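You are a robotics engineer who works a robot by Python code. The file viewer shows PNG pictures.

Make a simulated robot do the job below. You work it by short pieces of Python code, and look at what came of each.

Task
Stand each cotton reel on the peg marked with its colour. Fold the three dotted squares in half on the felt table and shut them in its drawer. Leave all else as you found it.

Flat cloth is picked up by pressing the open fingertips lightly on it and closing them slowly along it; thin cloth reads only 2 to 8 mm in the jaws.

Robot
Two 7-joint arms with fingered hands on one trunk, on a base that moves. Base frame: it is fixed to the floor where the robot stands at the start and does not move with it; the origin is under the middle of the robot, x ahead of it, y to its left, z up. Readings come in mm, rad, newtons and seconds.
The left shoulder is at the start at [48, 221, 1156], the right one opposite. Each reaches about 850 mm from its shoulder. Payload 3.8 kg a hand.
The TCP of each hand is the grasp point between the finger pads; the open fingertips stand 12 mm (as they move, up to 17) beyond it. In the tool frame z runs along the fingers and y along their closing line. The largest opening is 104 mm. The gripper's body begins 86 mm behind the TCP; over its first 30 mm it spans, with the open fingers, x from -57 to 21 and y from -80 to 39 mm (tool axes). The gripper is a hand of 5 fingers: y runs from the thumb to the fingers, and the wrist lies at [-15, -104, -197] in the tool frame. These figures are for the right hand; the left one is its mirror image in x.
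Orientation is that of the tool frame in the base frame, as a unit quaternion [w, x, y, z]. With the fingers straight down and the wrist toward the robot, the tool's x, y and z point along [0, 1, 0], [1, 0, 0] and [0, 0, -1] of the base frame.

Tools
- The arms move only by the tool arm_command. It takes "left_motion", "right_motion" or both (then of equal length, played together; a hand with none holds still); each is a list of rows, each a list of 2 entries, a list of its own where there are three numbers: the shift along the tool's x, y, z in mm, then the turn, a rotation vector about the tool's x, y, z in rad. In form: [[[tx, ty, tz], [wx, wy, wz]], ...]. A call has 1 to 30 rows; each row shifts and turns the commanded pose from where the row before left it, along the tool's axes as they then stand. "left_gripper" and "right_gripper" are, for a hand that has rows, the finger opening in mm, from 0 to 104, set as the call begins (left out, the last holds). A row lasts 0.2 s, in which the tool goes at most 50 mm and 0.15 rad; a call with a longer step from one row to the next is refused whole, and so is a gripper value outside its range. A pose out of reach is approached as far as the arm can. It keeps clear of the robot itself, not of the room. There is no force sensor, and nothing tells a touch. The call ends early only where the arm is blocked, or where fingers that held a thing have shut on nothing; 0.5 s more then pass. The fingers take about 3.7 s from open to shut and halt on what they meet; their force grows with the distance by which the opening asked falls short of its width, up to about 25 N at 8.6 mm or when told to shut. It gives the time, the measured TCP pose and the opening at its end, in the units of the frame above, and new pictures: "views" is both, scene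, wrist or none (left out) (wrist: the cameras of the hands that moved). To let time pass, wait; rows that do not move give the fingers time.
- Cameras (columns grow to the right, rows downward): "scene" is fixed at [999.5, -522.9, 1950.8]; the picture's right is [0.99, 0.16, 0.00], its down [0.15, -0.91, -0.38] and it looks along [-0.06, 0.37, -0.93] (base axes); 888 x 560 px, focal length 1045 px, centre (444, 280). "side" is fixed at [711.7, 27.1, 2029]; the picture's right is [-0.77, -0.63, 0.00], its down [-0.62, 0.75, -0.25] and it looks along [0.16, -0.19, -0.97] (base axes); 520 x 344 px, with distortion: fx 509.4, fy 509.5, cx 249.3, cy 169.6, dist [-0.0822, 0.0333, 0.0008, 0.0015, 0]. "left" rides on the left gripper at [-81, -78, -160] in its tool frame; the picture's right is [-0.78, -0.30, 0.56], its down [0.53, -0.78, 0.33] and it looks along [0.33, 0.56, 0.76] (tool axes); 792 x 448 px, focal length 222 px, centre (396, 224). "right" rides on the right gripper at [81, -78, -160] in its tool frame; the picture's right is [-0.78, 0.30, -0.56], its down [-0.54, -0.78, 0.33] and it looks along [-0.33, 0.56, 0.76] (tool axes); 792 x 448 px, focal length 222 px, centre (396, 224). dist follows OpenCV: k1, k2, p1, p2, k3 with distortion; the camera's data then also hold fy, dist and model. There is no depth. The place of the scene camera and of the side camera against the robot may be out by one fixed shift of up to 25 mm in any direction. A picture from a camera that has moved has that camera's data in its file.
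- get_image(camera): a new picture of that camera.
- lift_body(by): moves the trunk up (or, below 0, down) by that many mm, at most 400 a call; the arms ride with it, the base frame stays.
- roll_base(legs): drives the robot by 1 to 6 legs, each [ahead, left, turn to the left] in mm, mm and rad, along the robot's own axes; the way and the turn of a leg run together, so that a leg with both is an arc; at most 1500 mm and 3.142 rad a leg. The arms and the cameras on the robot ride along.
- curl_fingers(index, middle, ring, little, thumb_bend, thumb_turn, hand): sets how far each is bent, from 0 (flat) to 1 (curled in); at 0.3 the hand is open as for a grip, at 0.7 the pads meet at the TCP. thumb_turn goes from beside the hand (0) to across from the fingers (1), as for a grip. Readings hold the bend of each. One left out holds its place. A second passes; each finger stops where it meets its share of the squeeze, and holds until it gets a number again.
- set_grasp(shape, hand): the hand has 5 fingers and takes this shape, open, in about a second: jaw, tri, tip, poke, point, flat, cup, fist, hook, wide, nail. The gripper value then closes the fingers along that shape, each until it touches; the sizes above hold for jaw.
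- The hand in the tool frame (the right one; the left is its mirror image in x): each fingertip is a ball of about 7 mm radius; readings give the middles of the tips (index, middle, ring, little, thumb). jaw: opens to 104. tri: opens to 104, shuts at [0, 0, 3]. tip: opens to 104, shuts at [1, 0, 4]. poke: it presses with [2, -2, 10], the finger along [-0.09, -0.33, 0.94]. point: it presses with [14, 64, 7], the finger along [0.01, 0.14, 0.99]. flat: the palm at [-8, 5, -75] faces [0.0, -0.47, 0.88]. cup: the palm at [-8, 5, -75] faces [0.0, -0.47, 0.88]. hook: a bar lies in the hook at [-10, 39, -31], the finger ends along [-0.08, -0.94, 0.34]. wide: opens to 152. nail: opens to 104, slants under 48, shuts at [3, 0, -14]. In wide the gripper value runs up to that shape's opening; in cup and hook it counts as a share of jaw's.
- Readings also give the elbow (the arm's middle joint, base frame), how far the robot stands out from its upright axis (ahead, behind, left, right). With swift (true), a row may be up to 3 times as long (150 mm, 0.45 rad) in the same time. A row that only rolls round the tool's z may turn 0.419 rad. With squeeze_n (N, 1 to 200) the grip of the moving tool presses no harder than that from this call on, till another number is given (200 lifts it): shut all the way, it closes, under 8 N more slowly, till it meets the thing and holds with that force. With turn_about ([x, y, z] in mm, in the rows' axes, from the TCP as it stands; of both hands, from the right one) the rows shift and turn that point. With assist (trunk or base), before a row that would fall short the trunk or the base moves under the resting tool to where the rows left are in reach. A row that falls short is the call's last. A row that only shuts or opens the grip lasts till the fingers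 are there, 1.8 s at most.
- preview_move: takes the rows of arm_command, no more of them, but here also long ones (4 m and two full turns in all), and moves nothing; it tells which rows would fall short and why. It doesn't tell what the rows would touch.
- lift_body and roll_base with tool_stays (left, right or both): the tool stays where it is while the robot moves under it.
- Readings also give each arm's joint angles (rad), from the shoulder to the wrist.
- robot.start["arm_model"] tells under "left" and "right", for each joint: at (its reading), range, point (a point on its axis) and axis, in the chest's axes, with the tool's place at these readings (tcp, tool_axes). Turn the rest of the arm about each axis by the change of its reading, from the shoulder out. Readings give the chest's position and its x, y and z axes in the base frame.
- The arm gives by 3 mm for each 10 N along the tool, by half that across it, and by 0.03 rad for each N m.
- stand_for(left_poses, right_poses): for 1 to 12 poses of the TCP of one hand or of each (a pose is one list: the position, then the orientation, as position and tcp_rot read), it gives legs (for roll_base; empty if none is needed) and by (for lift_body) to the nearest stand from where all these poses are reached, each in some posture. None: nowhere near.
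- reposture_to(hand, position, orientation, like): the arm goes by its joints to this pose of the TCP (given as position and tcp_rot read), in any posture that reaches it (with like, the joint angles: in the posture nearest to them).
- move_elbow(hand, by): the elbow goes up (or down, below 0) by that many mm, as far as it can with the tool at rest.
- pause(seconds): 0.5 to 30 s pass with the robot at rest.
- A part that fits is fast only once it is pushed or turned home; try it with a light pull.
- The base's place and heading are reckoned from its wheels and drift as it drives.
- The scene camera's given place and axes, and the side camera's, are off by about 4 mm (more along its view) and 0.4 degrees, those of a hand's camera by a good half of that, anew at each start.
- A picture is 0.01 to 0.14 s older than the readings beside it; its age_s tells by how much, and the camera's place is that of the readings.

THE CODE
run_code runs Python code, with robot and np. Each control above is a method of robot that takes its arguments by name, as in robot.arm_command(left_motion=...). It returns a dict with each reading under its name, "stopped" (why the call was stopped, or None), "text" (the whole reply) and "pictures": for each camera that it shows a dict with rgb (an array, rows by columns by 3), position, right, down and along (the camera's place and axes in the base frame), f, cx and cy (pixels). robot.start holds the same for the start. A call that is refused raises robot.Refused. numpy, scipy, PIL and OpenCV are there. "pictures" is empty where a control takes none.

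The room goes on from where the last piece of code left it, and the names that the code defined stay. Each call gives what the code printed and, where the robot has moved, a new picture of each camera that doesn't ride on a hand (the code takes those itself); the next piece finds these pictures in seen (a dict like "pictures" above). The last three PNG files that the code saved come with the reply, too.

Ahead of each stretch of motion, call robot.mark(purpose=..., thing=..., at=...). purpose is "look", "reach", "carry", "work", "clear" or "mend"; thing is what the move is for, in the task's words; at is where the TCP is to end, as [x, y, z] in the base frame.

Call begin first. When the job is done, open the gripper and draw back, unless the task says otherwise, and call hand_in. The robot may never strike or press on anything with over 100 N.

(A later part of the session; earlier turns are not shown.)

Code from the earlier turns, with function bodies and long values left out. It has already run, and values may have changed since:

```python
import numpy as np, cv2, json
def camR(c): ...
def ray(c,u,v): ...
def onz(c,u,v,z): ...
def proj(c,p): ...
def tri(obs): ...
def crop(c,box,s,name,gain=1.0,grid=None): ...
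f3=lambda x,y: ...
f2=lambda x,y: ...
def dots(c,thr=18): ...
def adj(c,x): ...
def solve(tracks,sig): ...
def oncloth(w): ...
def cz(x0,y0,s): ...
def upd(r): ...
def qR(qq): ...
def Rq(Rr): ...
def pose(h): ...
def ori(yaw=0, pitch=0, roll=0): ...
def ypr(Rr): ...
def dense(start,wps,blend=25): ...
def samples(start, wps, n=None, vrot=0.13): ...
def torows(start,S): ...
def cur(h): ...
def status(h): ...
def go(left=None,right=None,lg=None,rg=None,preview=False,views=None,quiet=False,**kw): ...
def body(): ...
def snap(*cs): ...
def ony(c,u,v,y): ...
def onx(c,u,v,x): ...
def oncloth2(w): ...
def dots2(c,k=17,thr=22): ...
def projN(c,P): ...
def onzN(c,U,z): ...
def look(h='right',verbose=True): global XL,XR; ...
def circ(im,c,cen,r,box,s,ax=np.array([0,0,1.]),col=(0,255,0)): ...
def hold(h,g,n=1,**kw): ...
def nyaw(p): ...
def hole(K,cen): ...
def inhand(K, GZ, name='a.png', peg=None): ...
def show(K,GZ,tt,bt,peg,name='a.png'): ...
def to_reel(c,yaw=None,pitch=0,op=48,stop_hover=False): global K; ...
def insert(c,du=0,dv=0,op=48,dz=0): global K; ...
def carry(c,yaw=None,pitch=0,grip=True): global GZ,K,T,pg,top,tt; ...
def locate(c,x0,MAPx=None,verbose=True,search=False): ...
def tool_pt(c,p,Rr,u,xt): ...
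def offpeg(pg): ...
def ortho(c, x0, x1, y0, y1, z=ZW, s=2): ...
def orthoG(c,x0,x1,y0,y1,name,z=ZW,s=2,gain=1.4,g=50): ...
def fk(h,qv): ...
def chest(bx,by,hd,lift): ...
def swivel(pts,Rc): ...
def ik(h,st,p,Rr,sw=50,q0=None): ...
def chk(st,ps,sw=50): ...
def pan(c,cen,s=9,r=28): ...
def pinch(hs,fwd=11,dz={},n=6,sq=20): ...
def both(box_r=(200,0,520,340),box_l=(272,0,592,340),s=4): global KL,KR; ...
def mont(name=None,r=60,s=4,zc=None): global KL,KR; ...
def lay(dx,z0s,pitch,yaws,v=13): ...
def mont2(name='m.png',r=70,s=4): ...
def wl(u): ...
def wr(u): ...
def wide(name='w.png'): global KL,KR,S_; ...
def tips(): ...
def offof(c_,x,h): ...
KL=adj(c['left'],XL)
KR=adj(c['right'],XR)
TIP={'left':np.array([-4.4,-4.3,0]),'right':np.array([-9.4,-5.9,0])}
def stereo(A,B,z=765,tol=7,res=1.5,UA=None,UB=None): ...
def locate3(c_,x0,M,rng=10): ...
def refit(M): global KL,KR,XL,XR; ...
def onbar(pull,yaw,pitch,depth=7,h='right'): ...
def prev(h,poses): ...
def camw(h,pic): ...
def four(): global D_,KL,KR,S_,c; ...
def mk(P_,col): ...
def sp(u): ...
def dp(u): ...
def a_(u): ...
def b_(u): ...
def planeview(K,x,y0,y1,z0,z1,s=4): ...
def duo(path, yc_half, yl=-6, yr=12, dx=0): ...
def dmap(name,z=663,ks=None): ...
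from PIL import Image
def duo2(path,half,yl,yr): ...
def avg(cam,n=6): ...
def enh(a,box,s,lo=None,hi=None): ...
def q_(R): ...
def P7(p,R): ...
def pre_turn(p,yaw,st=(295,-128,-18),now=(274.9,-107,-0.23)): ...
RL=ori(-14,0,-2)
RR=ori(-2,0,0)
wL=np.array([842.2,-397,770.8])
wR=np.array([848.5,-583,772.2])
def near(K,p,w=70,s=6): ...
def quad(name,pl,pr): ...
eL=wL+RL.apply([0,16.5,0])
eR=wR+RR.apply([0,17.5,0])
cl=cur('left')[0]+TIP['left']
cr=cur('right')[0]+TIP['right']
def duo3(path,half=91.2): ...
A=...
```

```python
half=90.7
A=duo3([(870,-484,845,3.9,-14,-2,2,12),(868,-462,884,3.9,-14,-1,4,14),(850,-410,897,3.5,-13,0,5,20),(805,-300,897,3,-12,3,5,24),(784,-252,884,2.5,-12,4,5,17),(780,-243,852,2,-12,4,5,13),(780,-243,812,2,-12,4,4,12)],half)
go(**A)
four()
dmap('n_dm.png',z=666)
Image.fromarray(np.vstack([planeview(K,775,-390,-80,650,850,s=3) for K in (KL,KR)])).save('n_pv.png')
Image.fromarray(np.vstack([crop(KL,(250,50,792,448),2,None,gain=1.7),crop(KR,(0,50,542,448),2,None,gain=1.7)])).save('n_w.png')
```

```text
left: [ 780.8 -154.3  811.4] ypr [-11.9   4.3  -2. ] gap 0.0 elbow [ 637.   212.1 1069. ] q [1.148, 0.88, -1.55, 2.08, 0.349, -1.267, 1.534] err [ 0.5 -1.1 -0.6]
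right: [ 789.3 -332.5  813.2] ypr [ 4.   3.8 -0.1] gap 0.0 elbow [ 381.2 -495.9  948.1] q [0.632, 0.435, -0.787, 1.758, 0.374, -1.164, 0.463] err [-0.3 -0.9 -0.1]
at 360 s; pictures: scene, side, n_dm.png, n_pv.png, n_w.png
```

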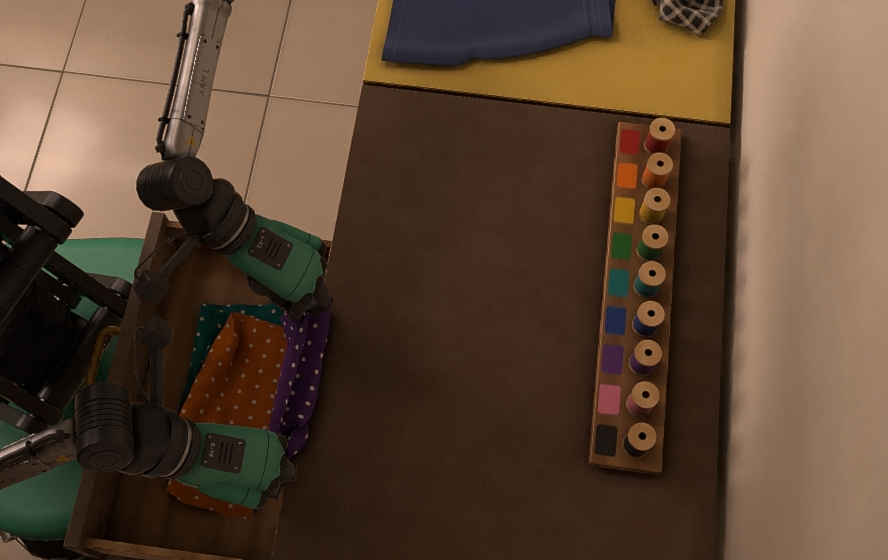

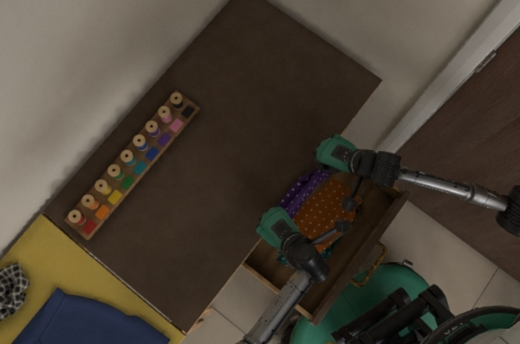

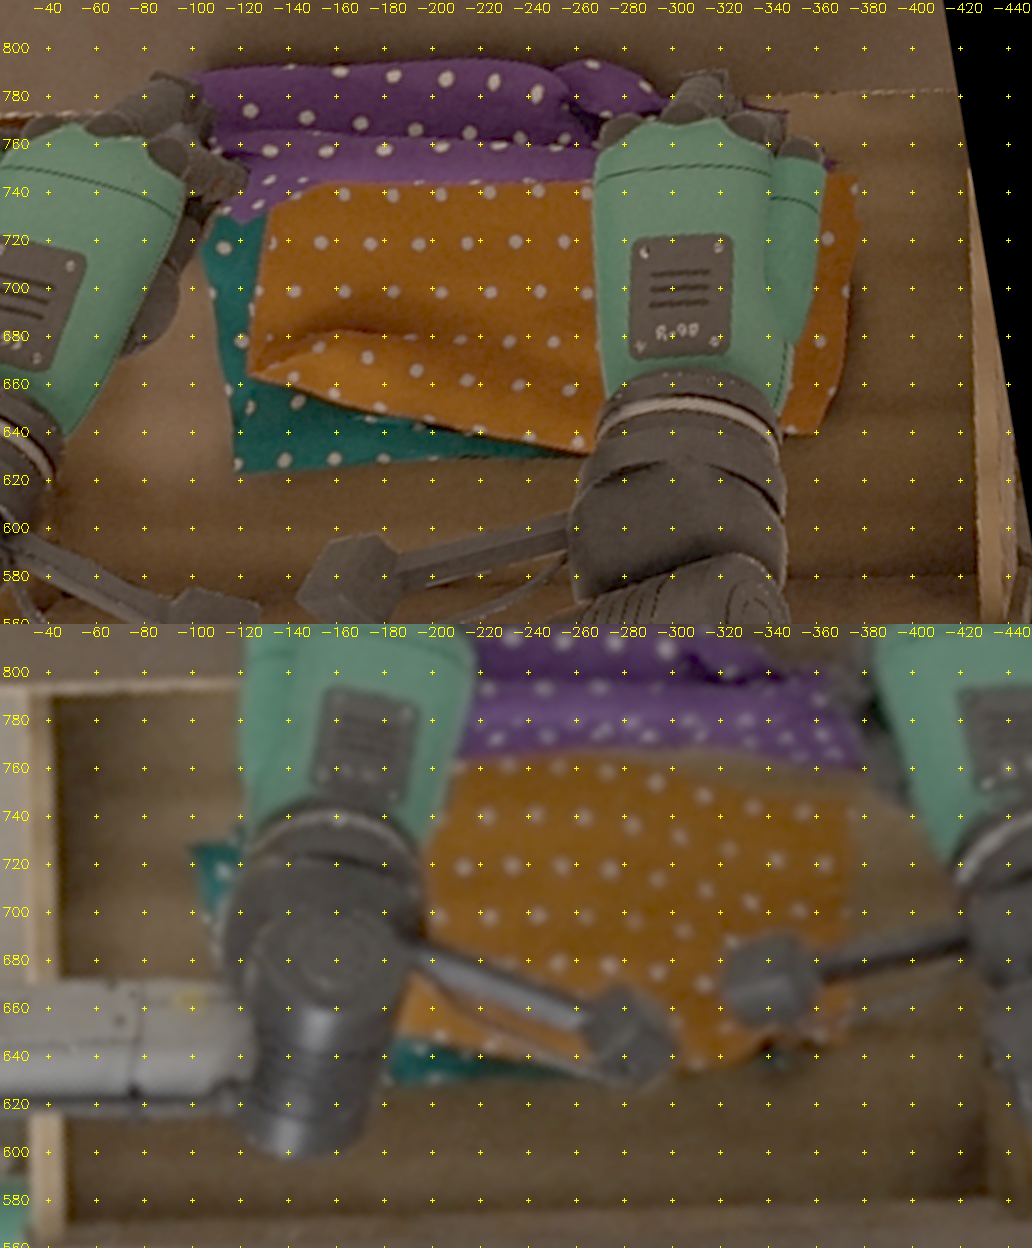

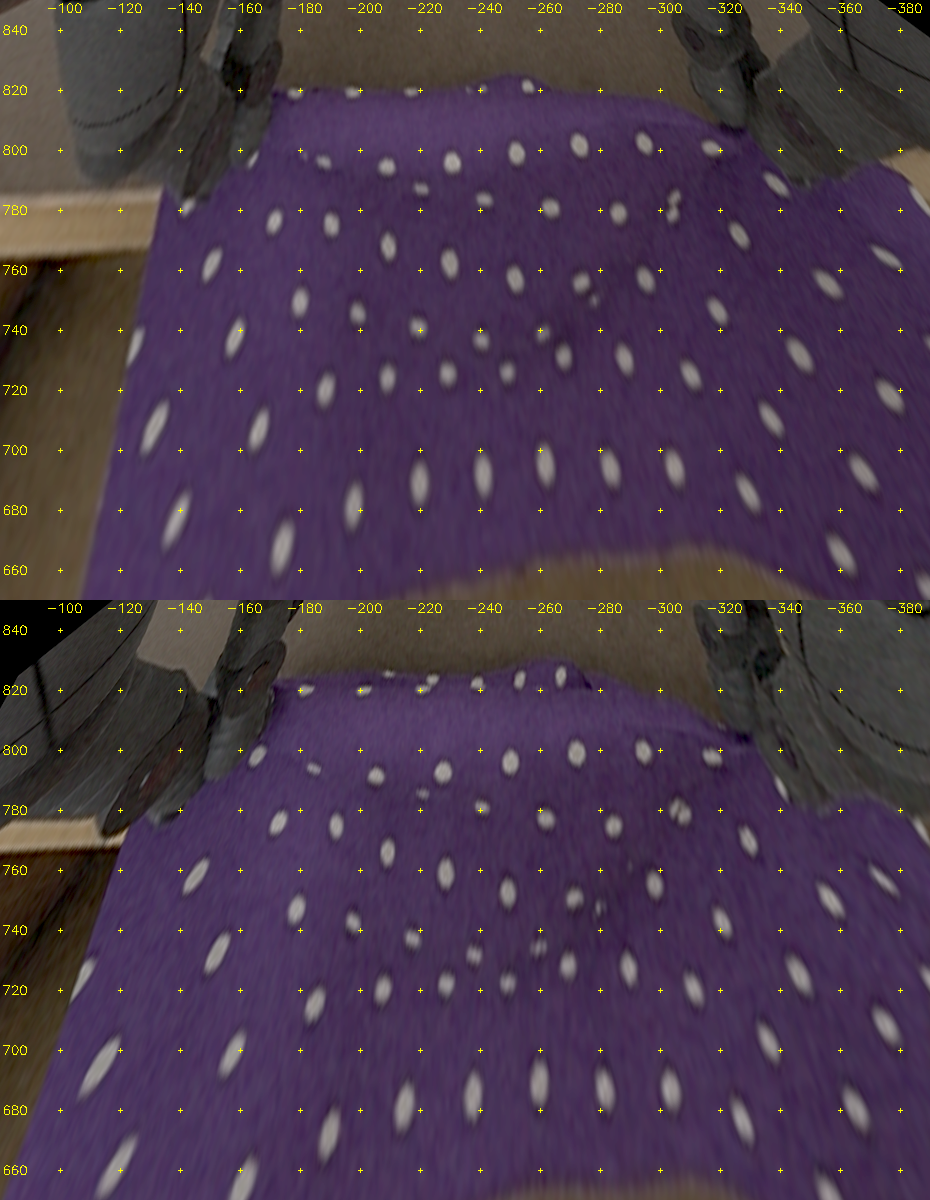

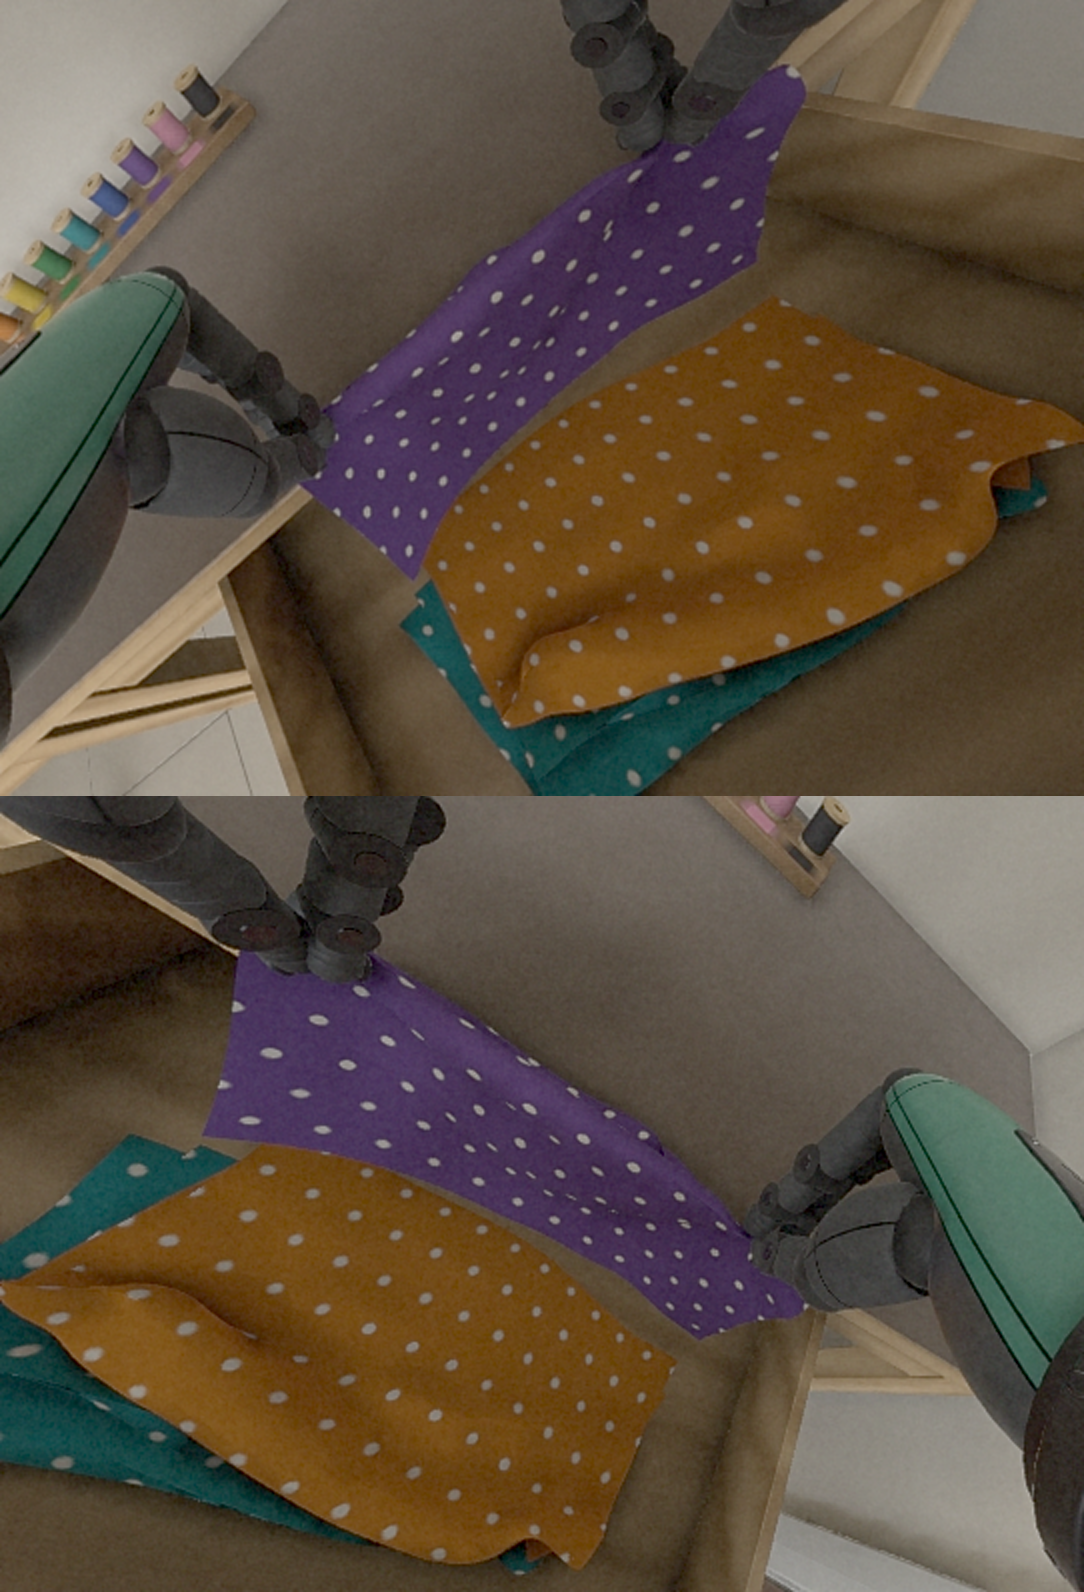

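```python
robot.mark(purpose='mend',thing='purple dotted square',at=[752,-243,826])
A=duo3([(766,-243,828,2,-12,4,4,9),(752,-243,826,2,-12,4,4,8)],half)
go(**A)
four()
dmap('o_dm.png',z=666)
Image.fromarray(np.vstack([crop(KL,(250,50,792,448),2,None,gain=1.7),crop(KR,(0,50,542,448),2,None,gain=1.7)])).save('o_w.png')
Image.fromarray(enh(avg('scene',4),(200,280,360,530),4.5)).save('o_s.png')
```

```text
left: [ 752.4 -153.7  826.7] ypr [-11.9   4.3  -2. ] gap 0.0 elbow [ 634.   217.2 1070. ] q [1.138, 0.899, -1.543, 2.189, 0.335, -1.353, 1.564] err [ 0.1 -0.5  0.7]
right: [ 761.7 -333.1  826.9] ypr [ 3.9  3.8 -0. ] gap 0.0 elbow [ 362.1 -507.1  946.9] q [0.583, 0.496, -0.766, 1.895, 0.372, -1.22, 0.494] err [ 0.1 -1.5 -0.4]
at 363 s; pictures: scene, side, o_dm.png, o_w.png, o_s.png
```

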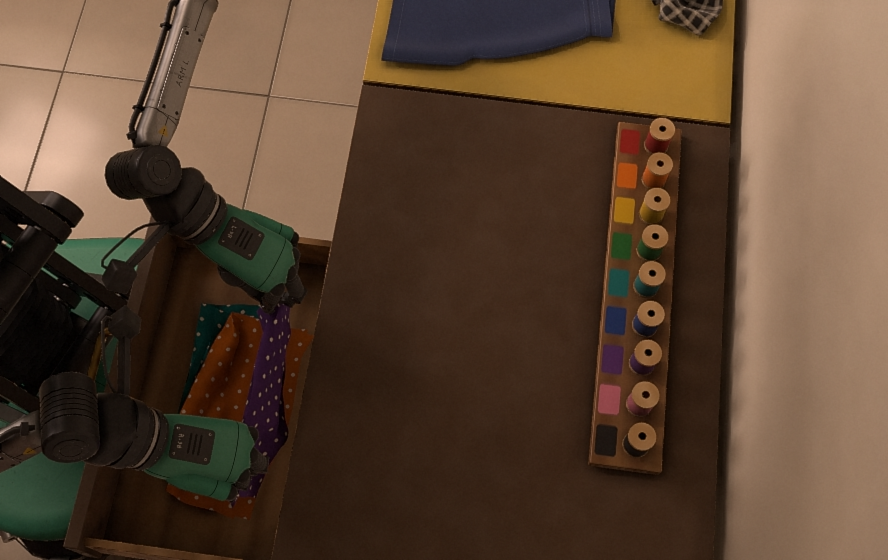

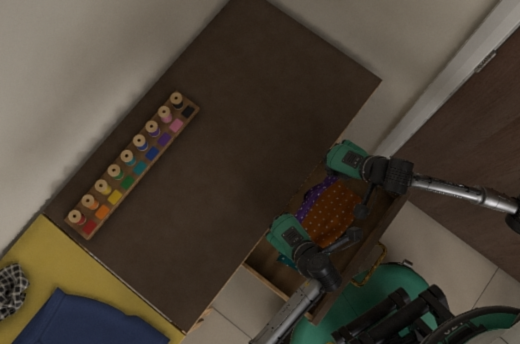

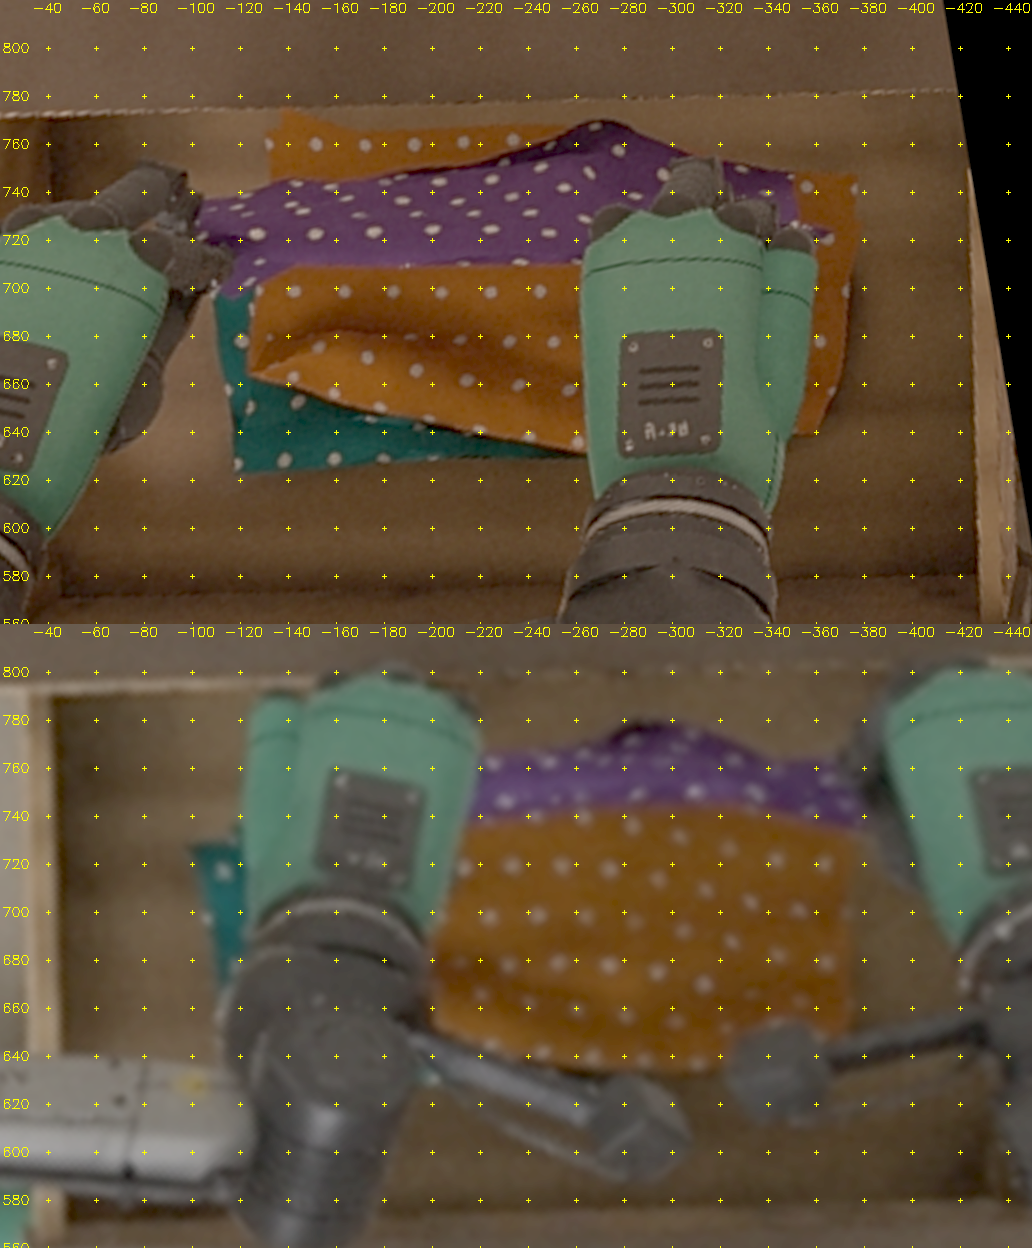

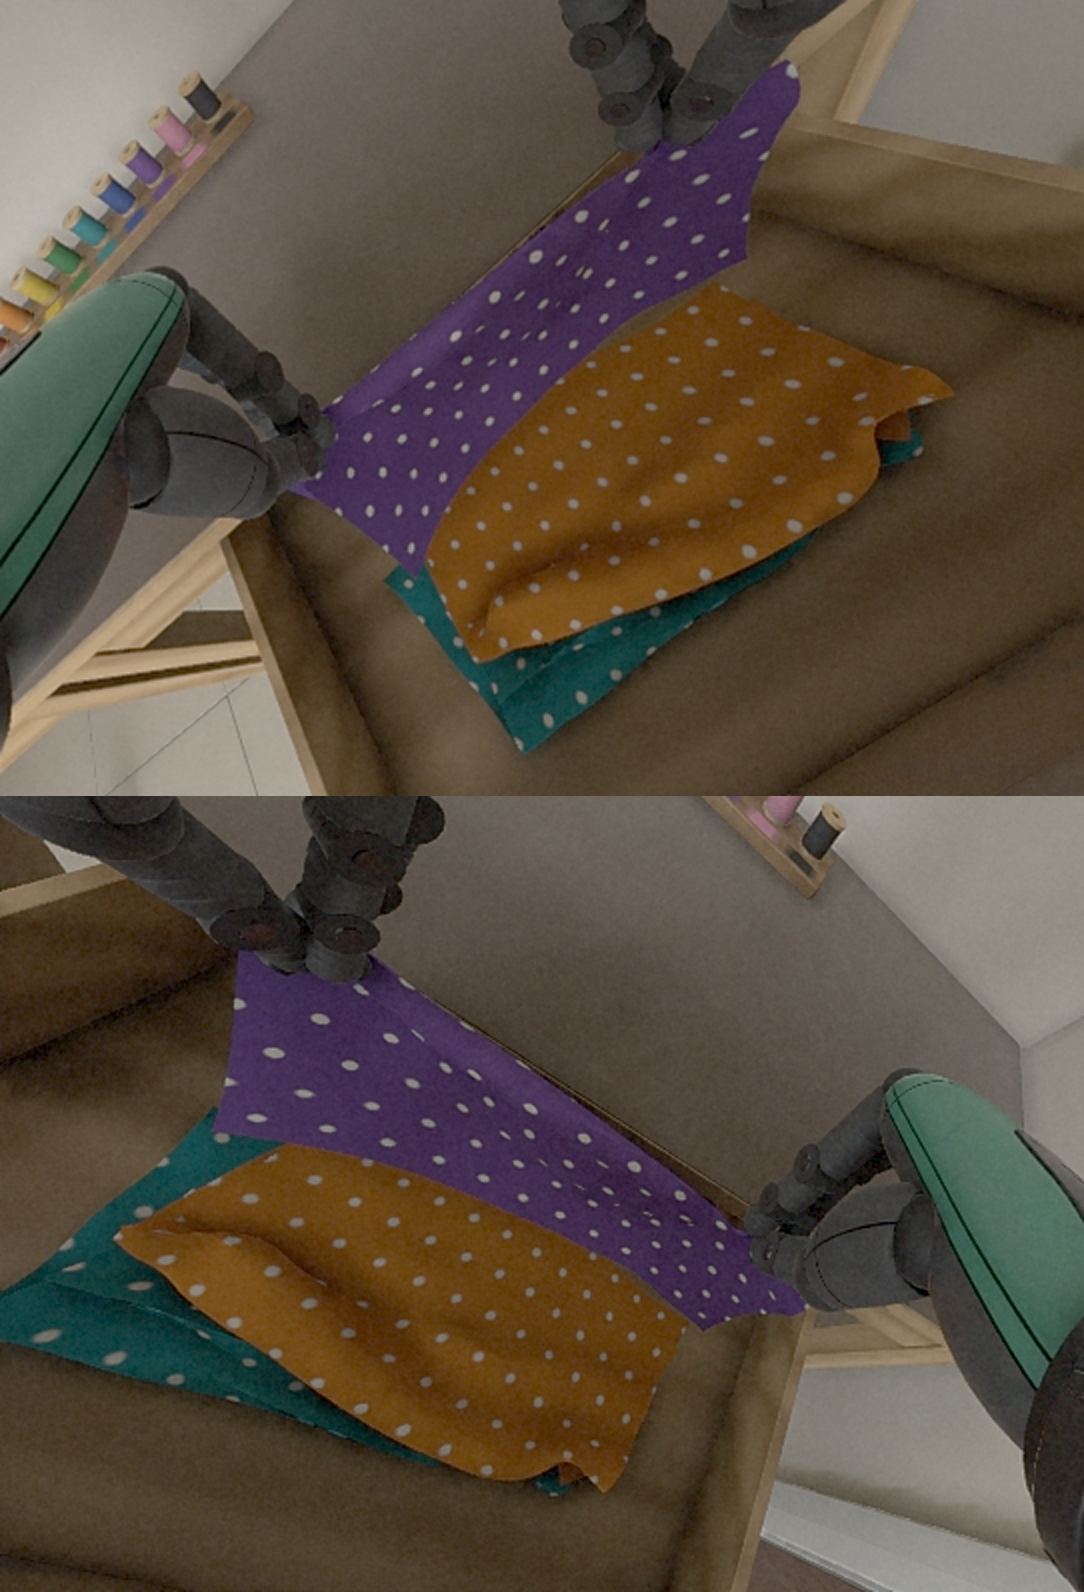

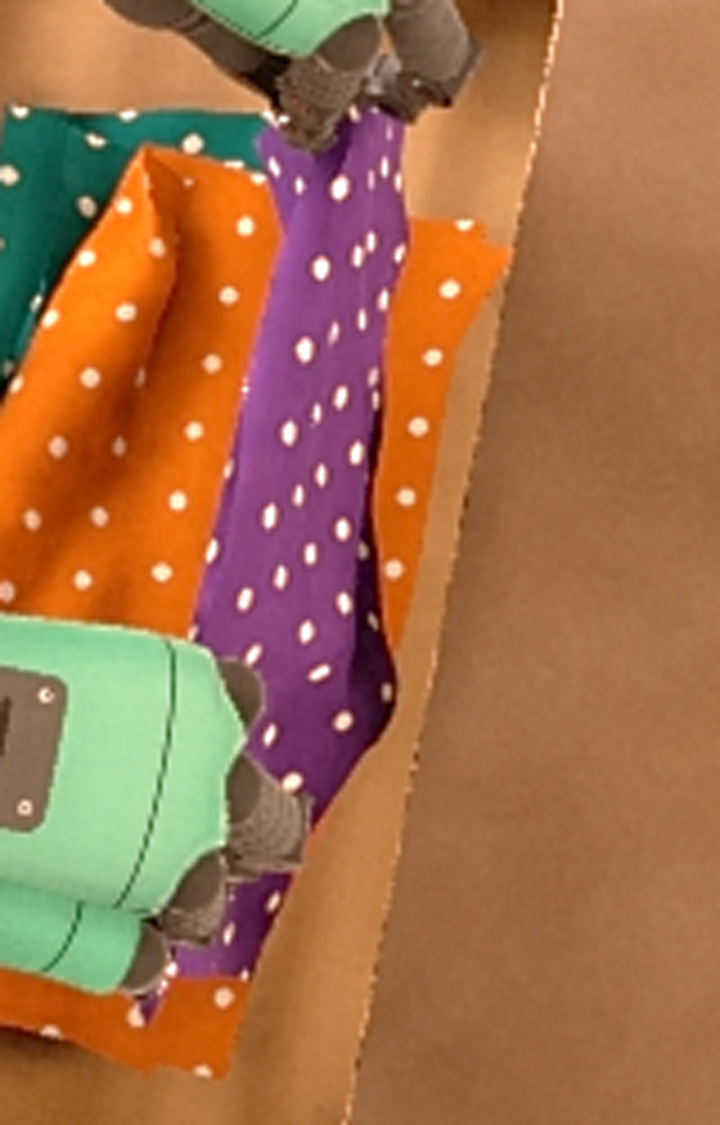

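```python
print(tri([(KL,457.5,337.5),(KR,106.5,217)]),tri([(KL,623,180),(KR,352.5,317.5)]))
robot.mark(purpose='carry',thing='purple dotted square',at=[774,-243,790])
A=duo3([(760,-243,805,2,-12,4,10,9),(774,-243,790,2,-12,4,16,8)],half)
go(**A,preview=True,quiet=True)
B=duo3([(760,-243,805,2,-12,4,10,9),(774,-243,790,2,-12,4,16,8),(745,-243,772,2,-12,4,16,10),(712,-243,750,2,-12,4,12,11),(686,-243,726,2,-12,4,7,11),(664,-243,700,2,-12,4,0,9)],half)
go(**B,preview=True,quiet=True)
print([(j['range']) for j in robot.start['arm_model']['left']['joints']] if 'joints' in robot.start['arm_model']['left'] else robot.start['arm_model']['left'].keys())
```

```text
(array([ 703.1, -137.7,  729.7]), [0.5, 0.5]) (array([ 738.2, -381.5,  684.1]), [0.2, 0.2])
6 rows; every row is in reach
left fingertips at the last pose, as now bent (base frame): [[771.0, -161.0, 788.0], [782.0, -146.0, 788.0], [759.0, -122.0, 852.0], [759.0, -110.0, 855.0], [769.0, -151.0, 785.0]]
right fingertips at the last pose, as now bent (base frame): [[784.0, -324.0, 788.0], [786.0, -341.0, 788.0], [764.0, -359.0, 853.0], [761.0, -371.0, 857.0], [776.0, -334.0, 785.0]]
20 rows; every row is in reach
left fingertips at the last pose, as now bent (base frame): [[661.0, -161.0, 699.0], [671.0, -146.0, 696.0], [666.0, -126.0, 765.0], [667.0, -114.0, 769.0], [658.0, -151.0, 696.0]]
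right fingertips at the last pose, as now bent (base frame): [[673.0, -324.0, 699.0], [675.0, -341.0, 698.0], [671.0, -358.0, 766.0], [670.0, -370.0, 771.0], [665.0, -334.0, 698.0]]
dict_keys(['at', 'range', 'point', 'axis', 'slides', 'tcp', 'tool_axes'])
at 363 s; pictures: scene, side
```

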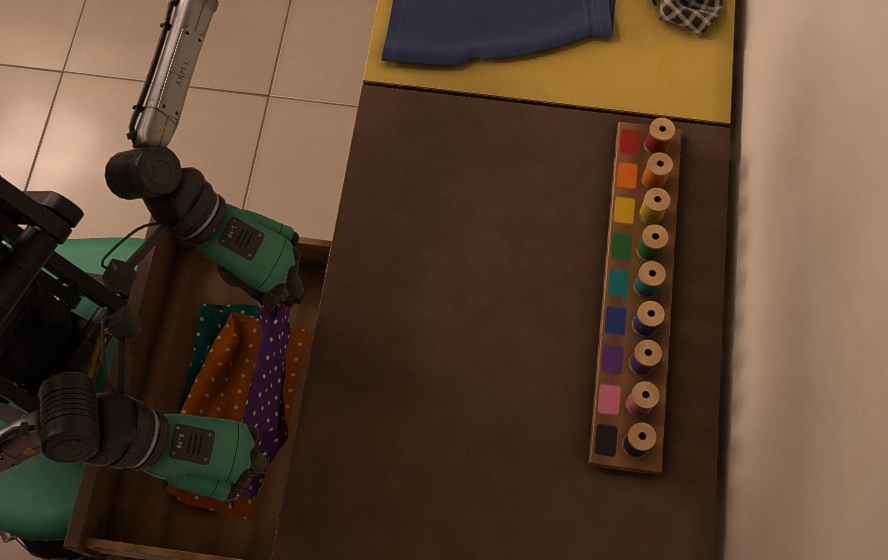

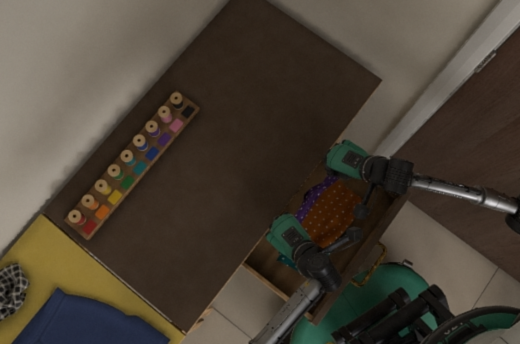

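```python
robot.mark(purpose='carry',thing='purple dotted square',at=[772,-243,797])
A=duo3([(759,-243,808,2,-12,4,10,9),(772,-243,797,2,-12,4,18,8)],half)
go(**A)
four()
dmap('p_dm.png',z=666)
Image.fromarray(np.vstack([crop(KL,(250,50,792,448),2,None,gain=1.7),crop(KR,(0,50,542,448),2,None,gain=1.7)])).save('p_w.png')
```

```text
left: [ 772.5 -154.   797.3] ypr [-11.9  18.   -2.1] gap 0.0 elbow [ 623.8  216.1 1049. ] q [1.044, 0.876, -1.646, 2.122, -0.086, -1.306, 1.73] err [ 0.2 -0.8  0.3]
right: [ 780.9 -332.4  798.5] ypr [ 4.  17.8 -0.1] gap 0.0 elbow [ 326.  -499.8  931.1] q [0.433, 0.51, -0.763, 1.857, 0.127, -0.862, 0.571] err [-0.7 -0.8  0.2]
at 365 s; pictures: scene, side, p_dm.png, p_w.png
```

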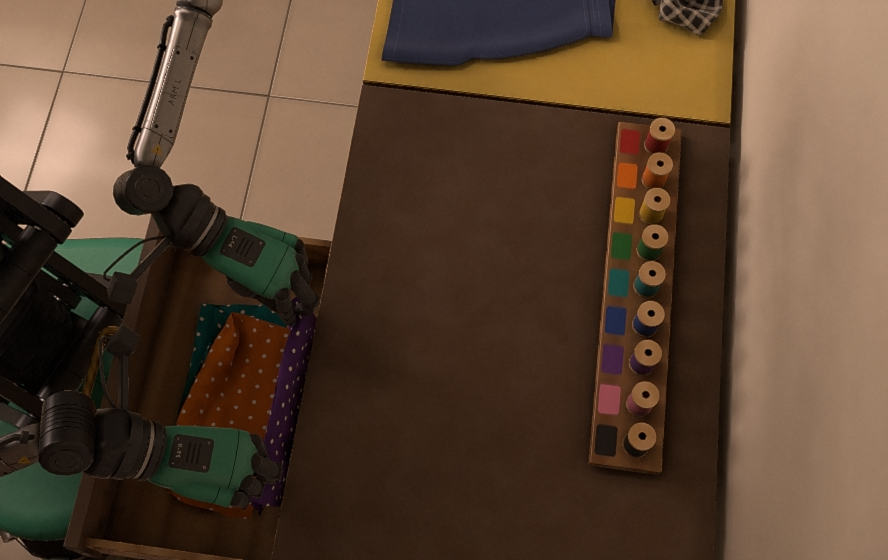

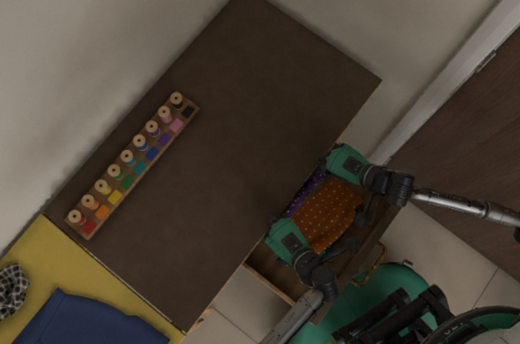

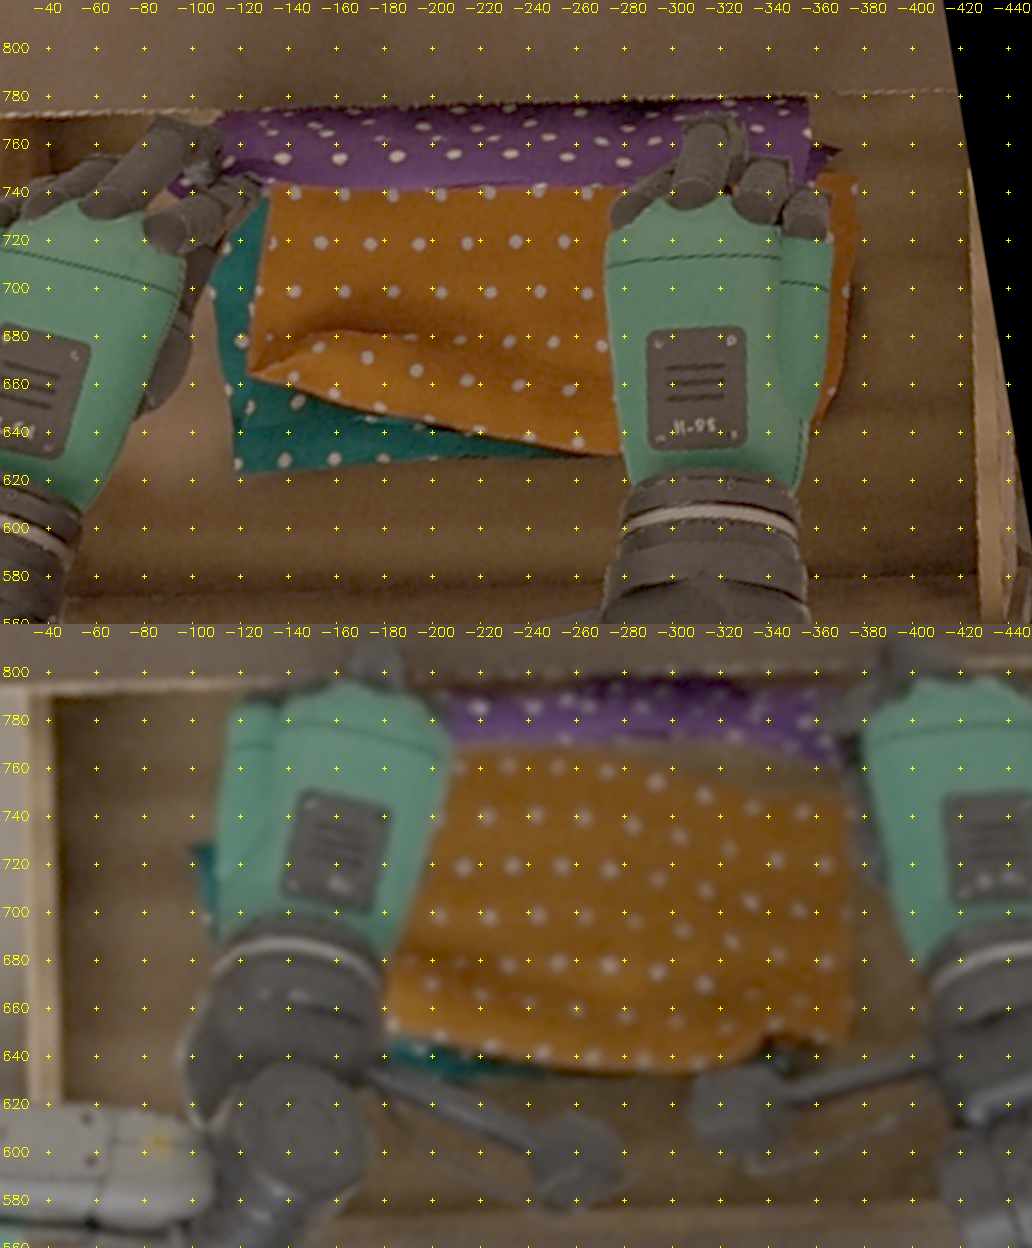

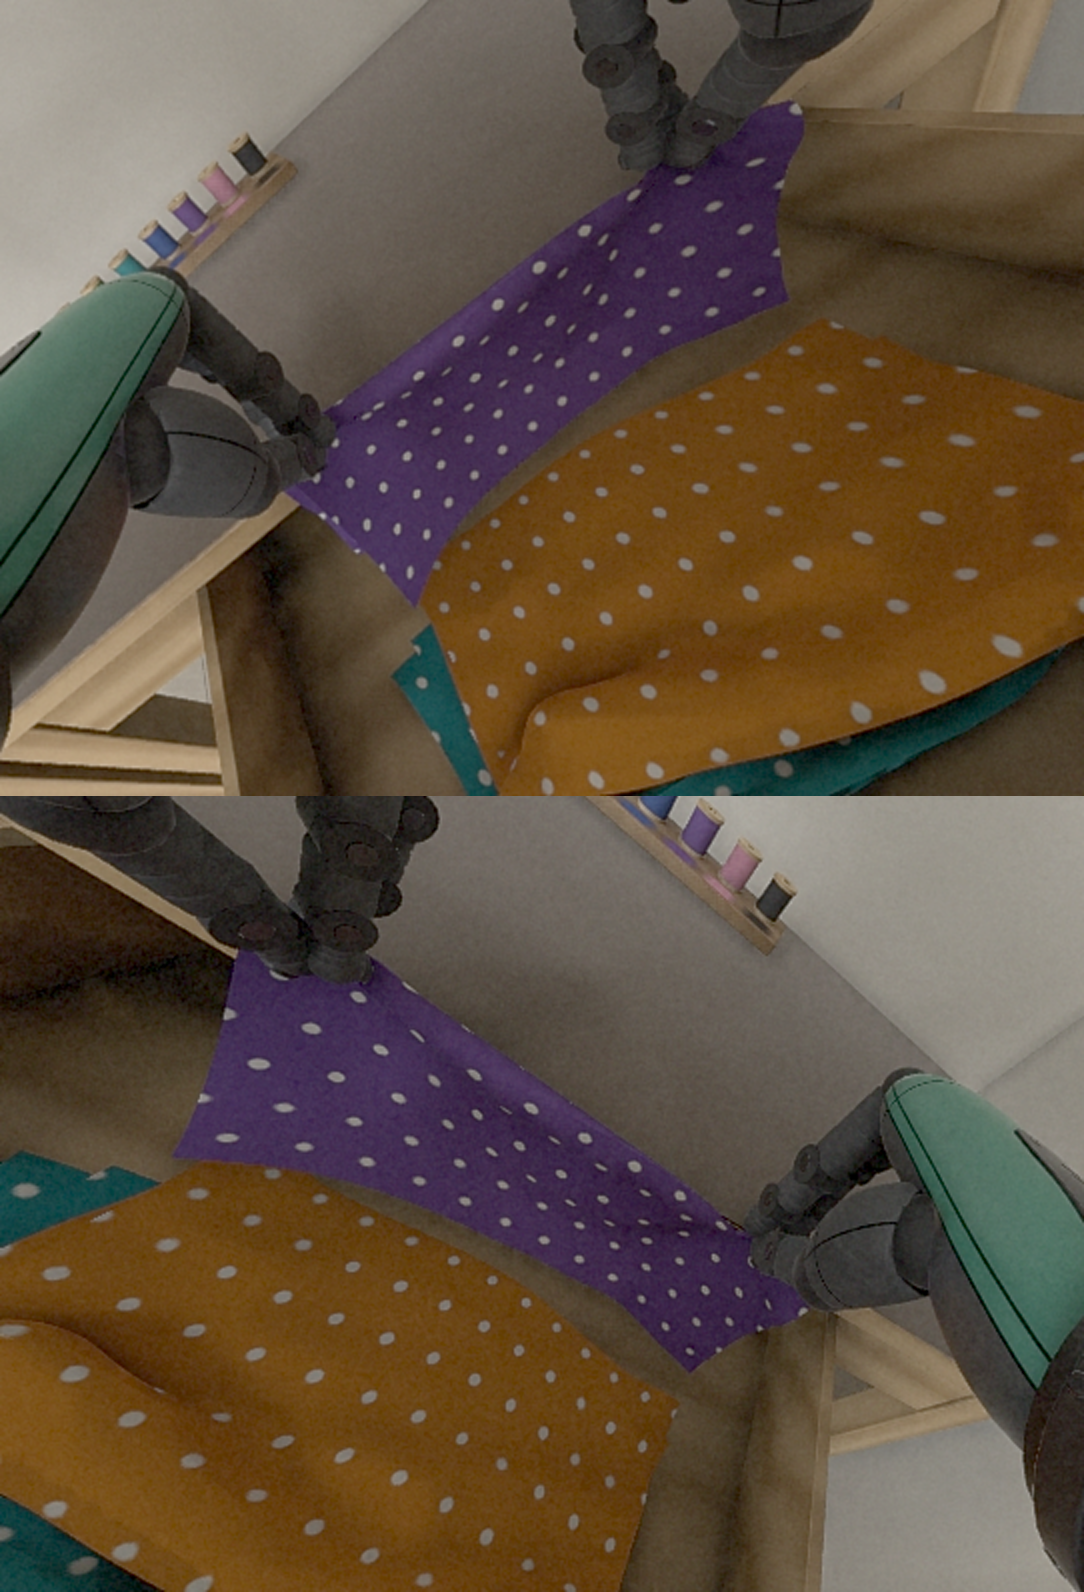

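```python
robot.mark(purpose='carry',thing='purple dotted square',at=[688,-243,730])
A=duo3([(768,-243,782,2,-12,4,18,8),(742,-243,771,2,-12,4,17,10),(712,-243,753,2,-12,4,14,11),(688,-243,730,2,-12,4,9,11)],half)
go(**A)
four()
dmap('q_dm.png',z=668)
Image.fromarray(np.vstack([crop(KL,(250,50,792,448),2,None,gain=1.7),crop(KR,(0,50,542,448),2,None,gain=1.7)])).save('q_w.png')
```

```text
left: [ 687.9 -153.8  730. ] ypr [-12.    8.9  -1.9] gap 0.0 elbow [ 610.  203. 1015.] q [0.906, 0.799, -1.712, 2.115, -0.106, -1.368, 1.787] err [-0.4 -0.6  0. ]
right: [ 696.5 -332.8  731.4] ypr [3.8 8.9 0.3] gap 0.0 elbow [ 273.9 -512.   931. ] q [0.26, 0.618, -0.787, 1.944, 0.108, -0.885, 0.62] err [-1.1 -1.2  0.1]
at 368 s; pictures: scene, side, q_dm.png, q_w.png
```

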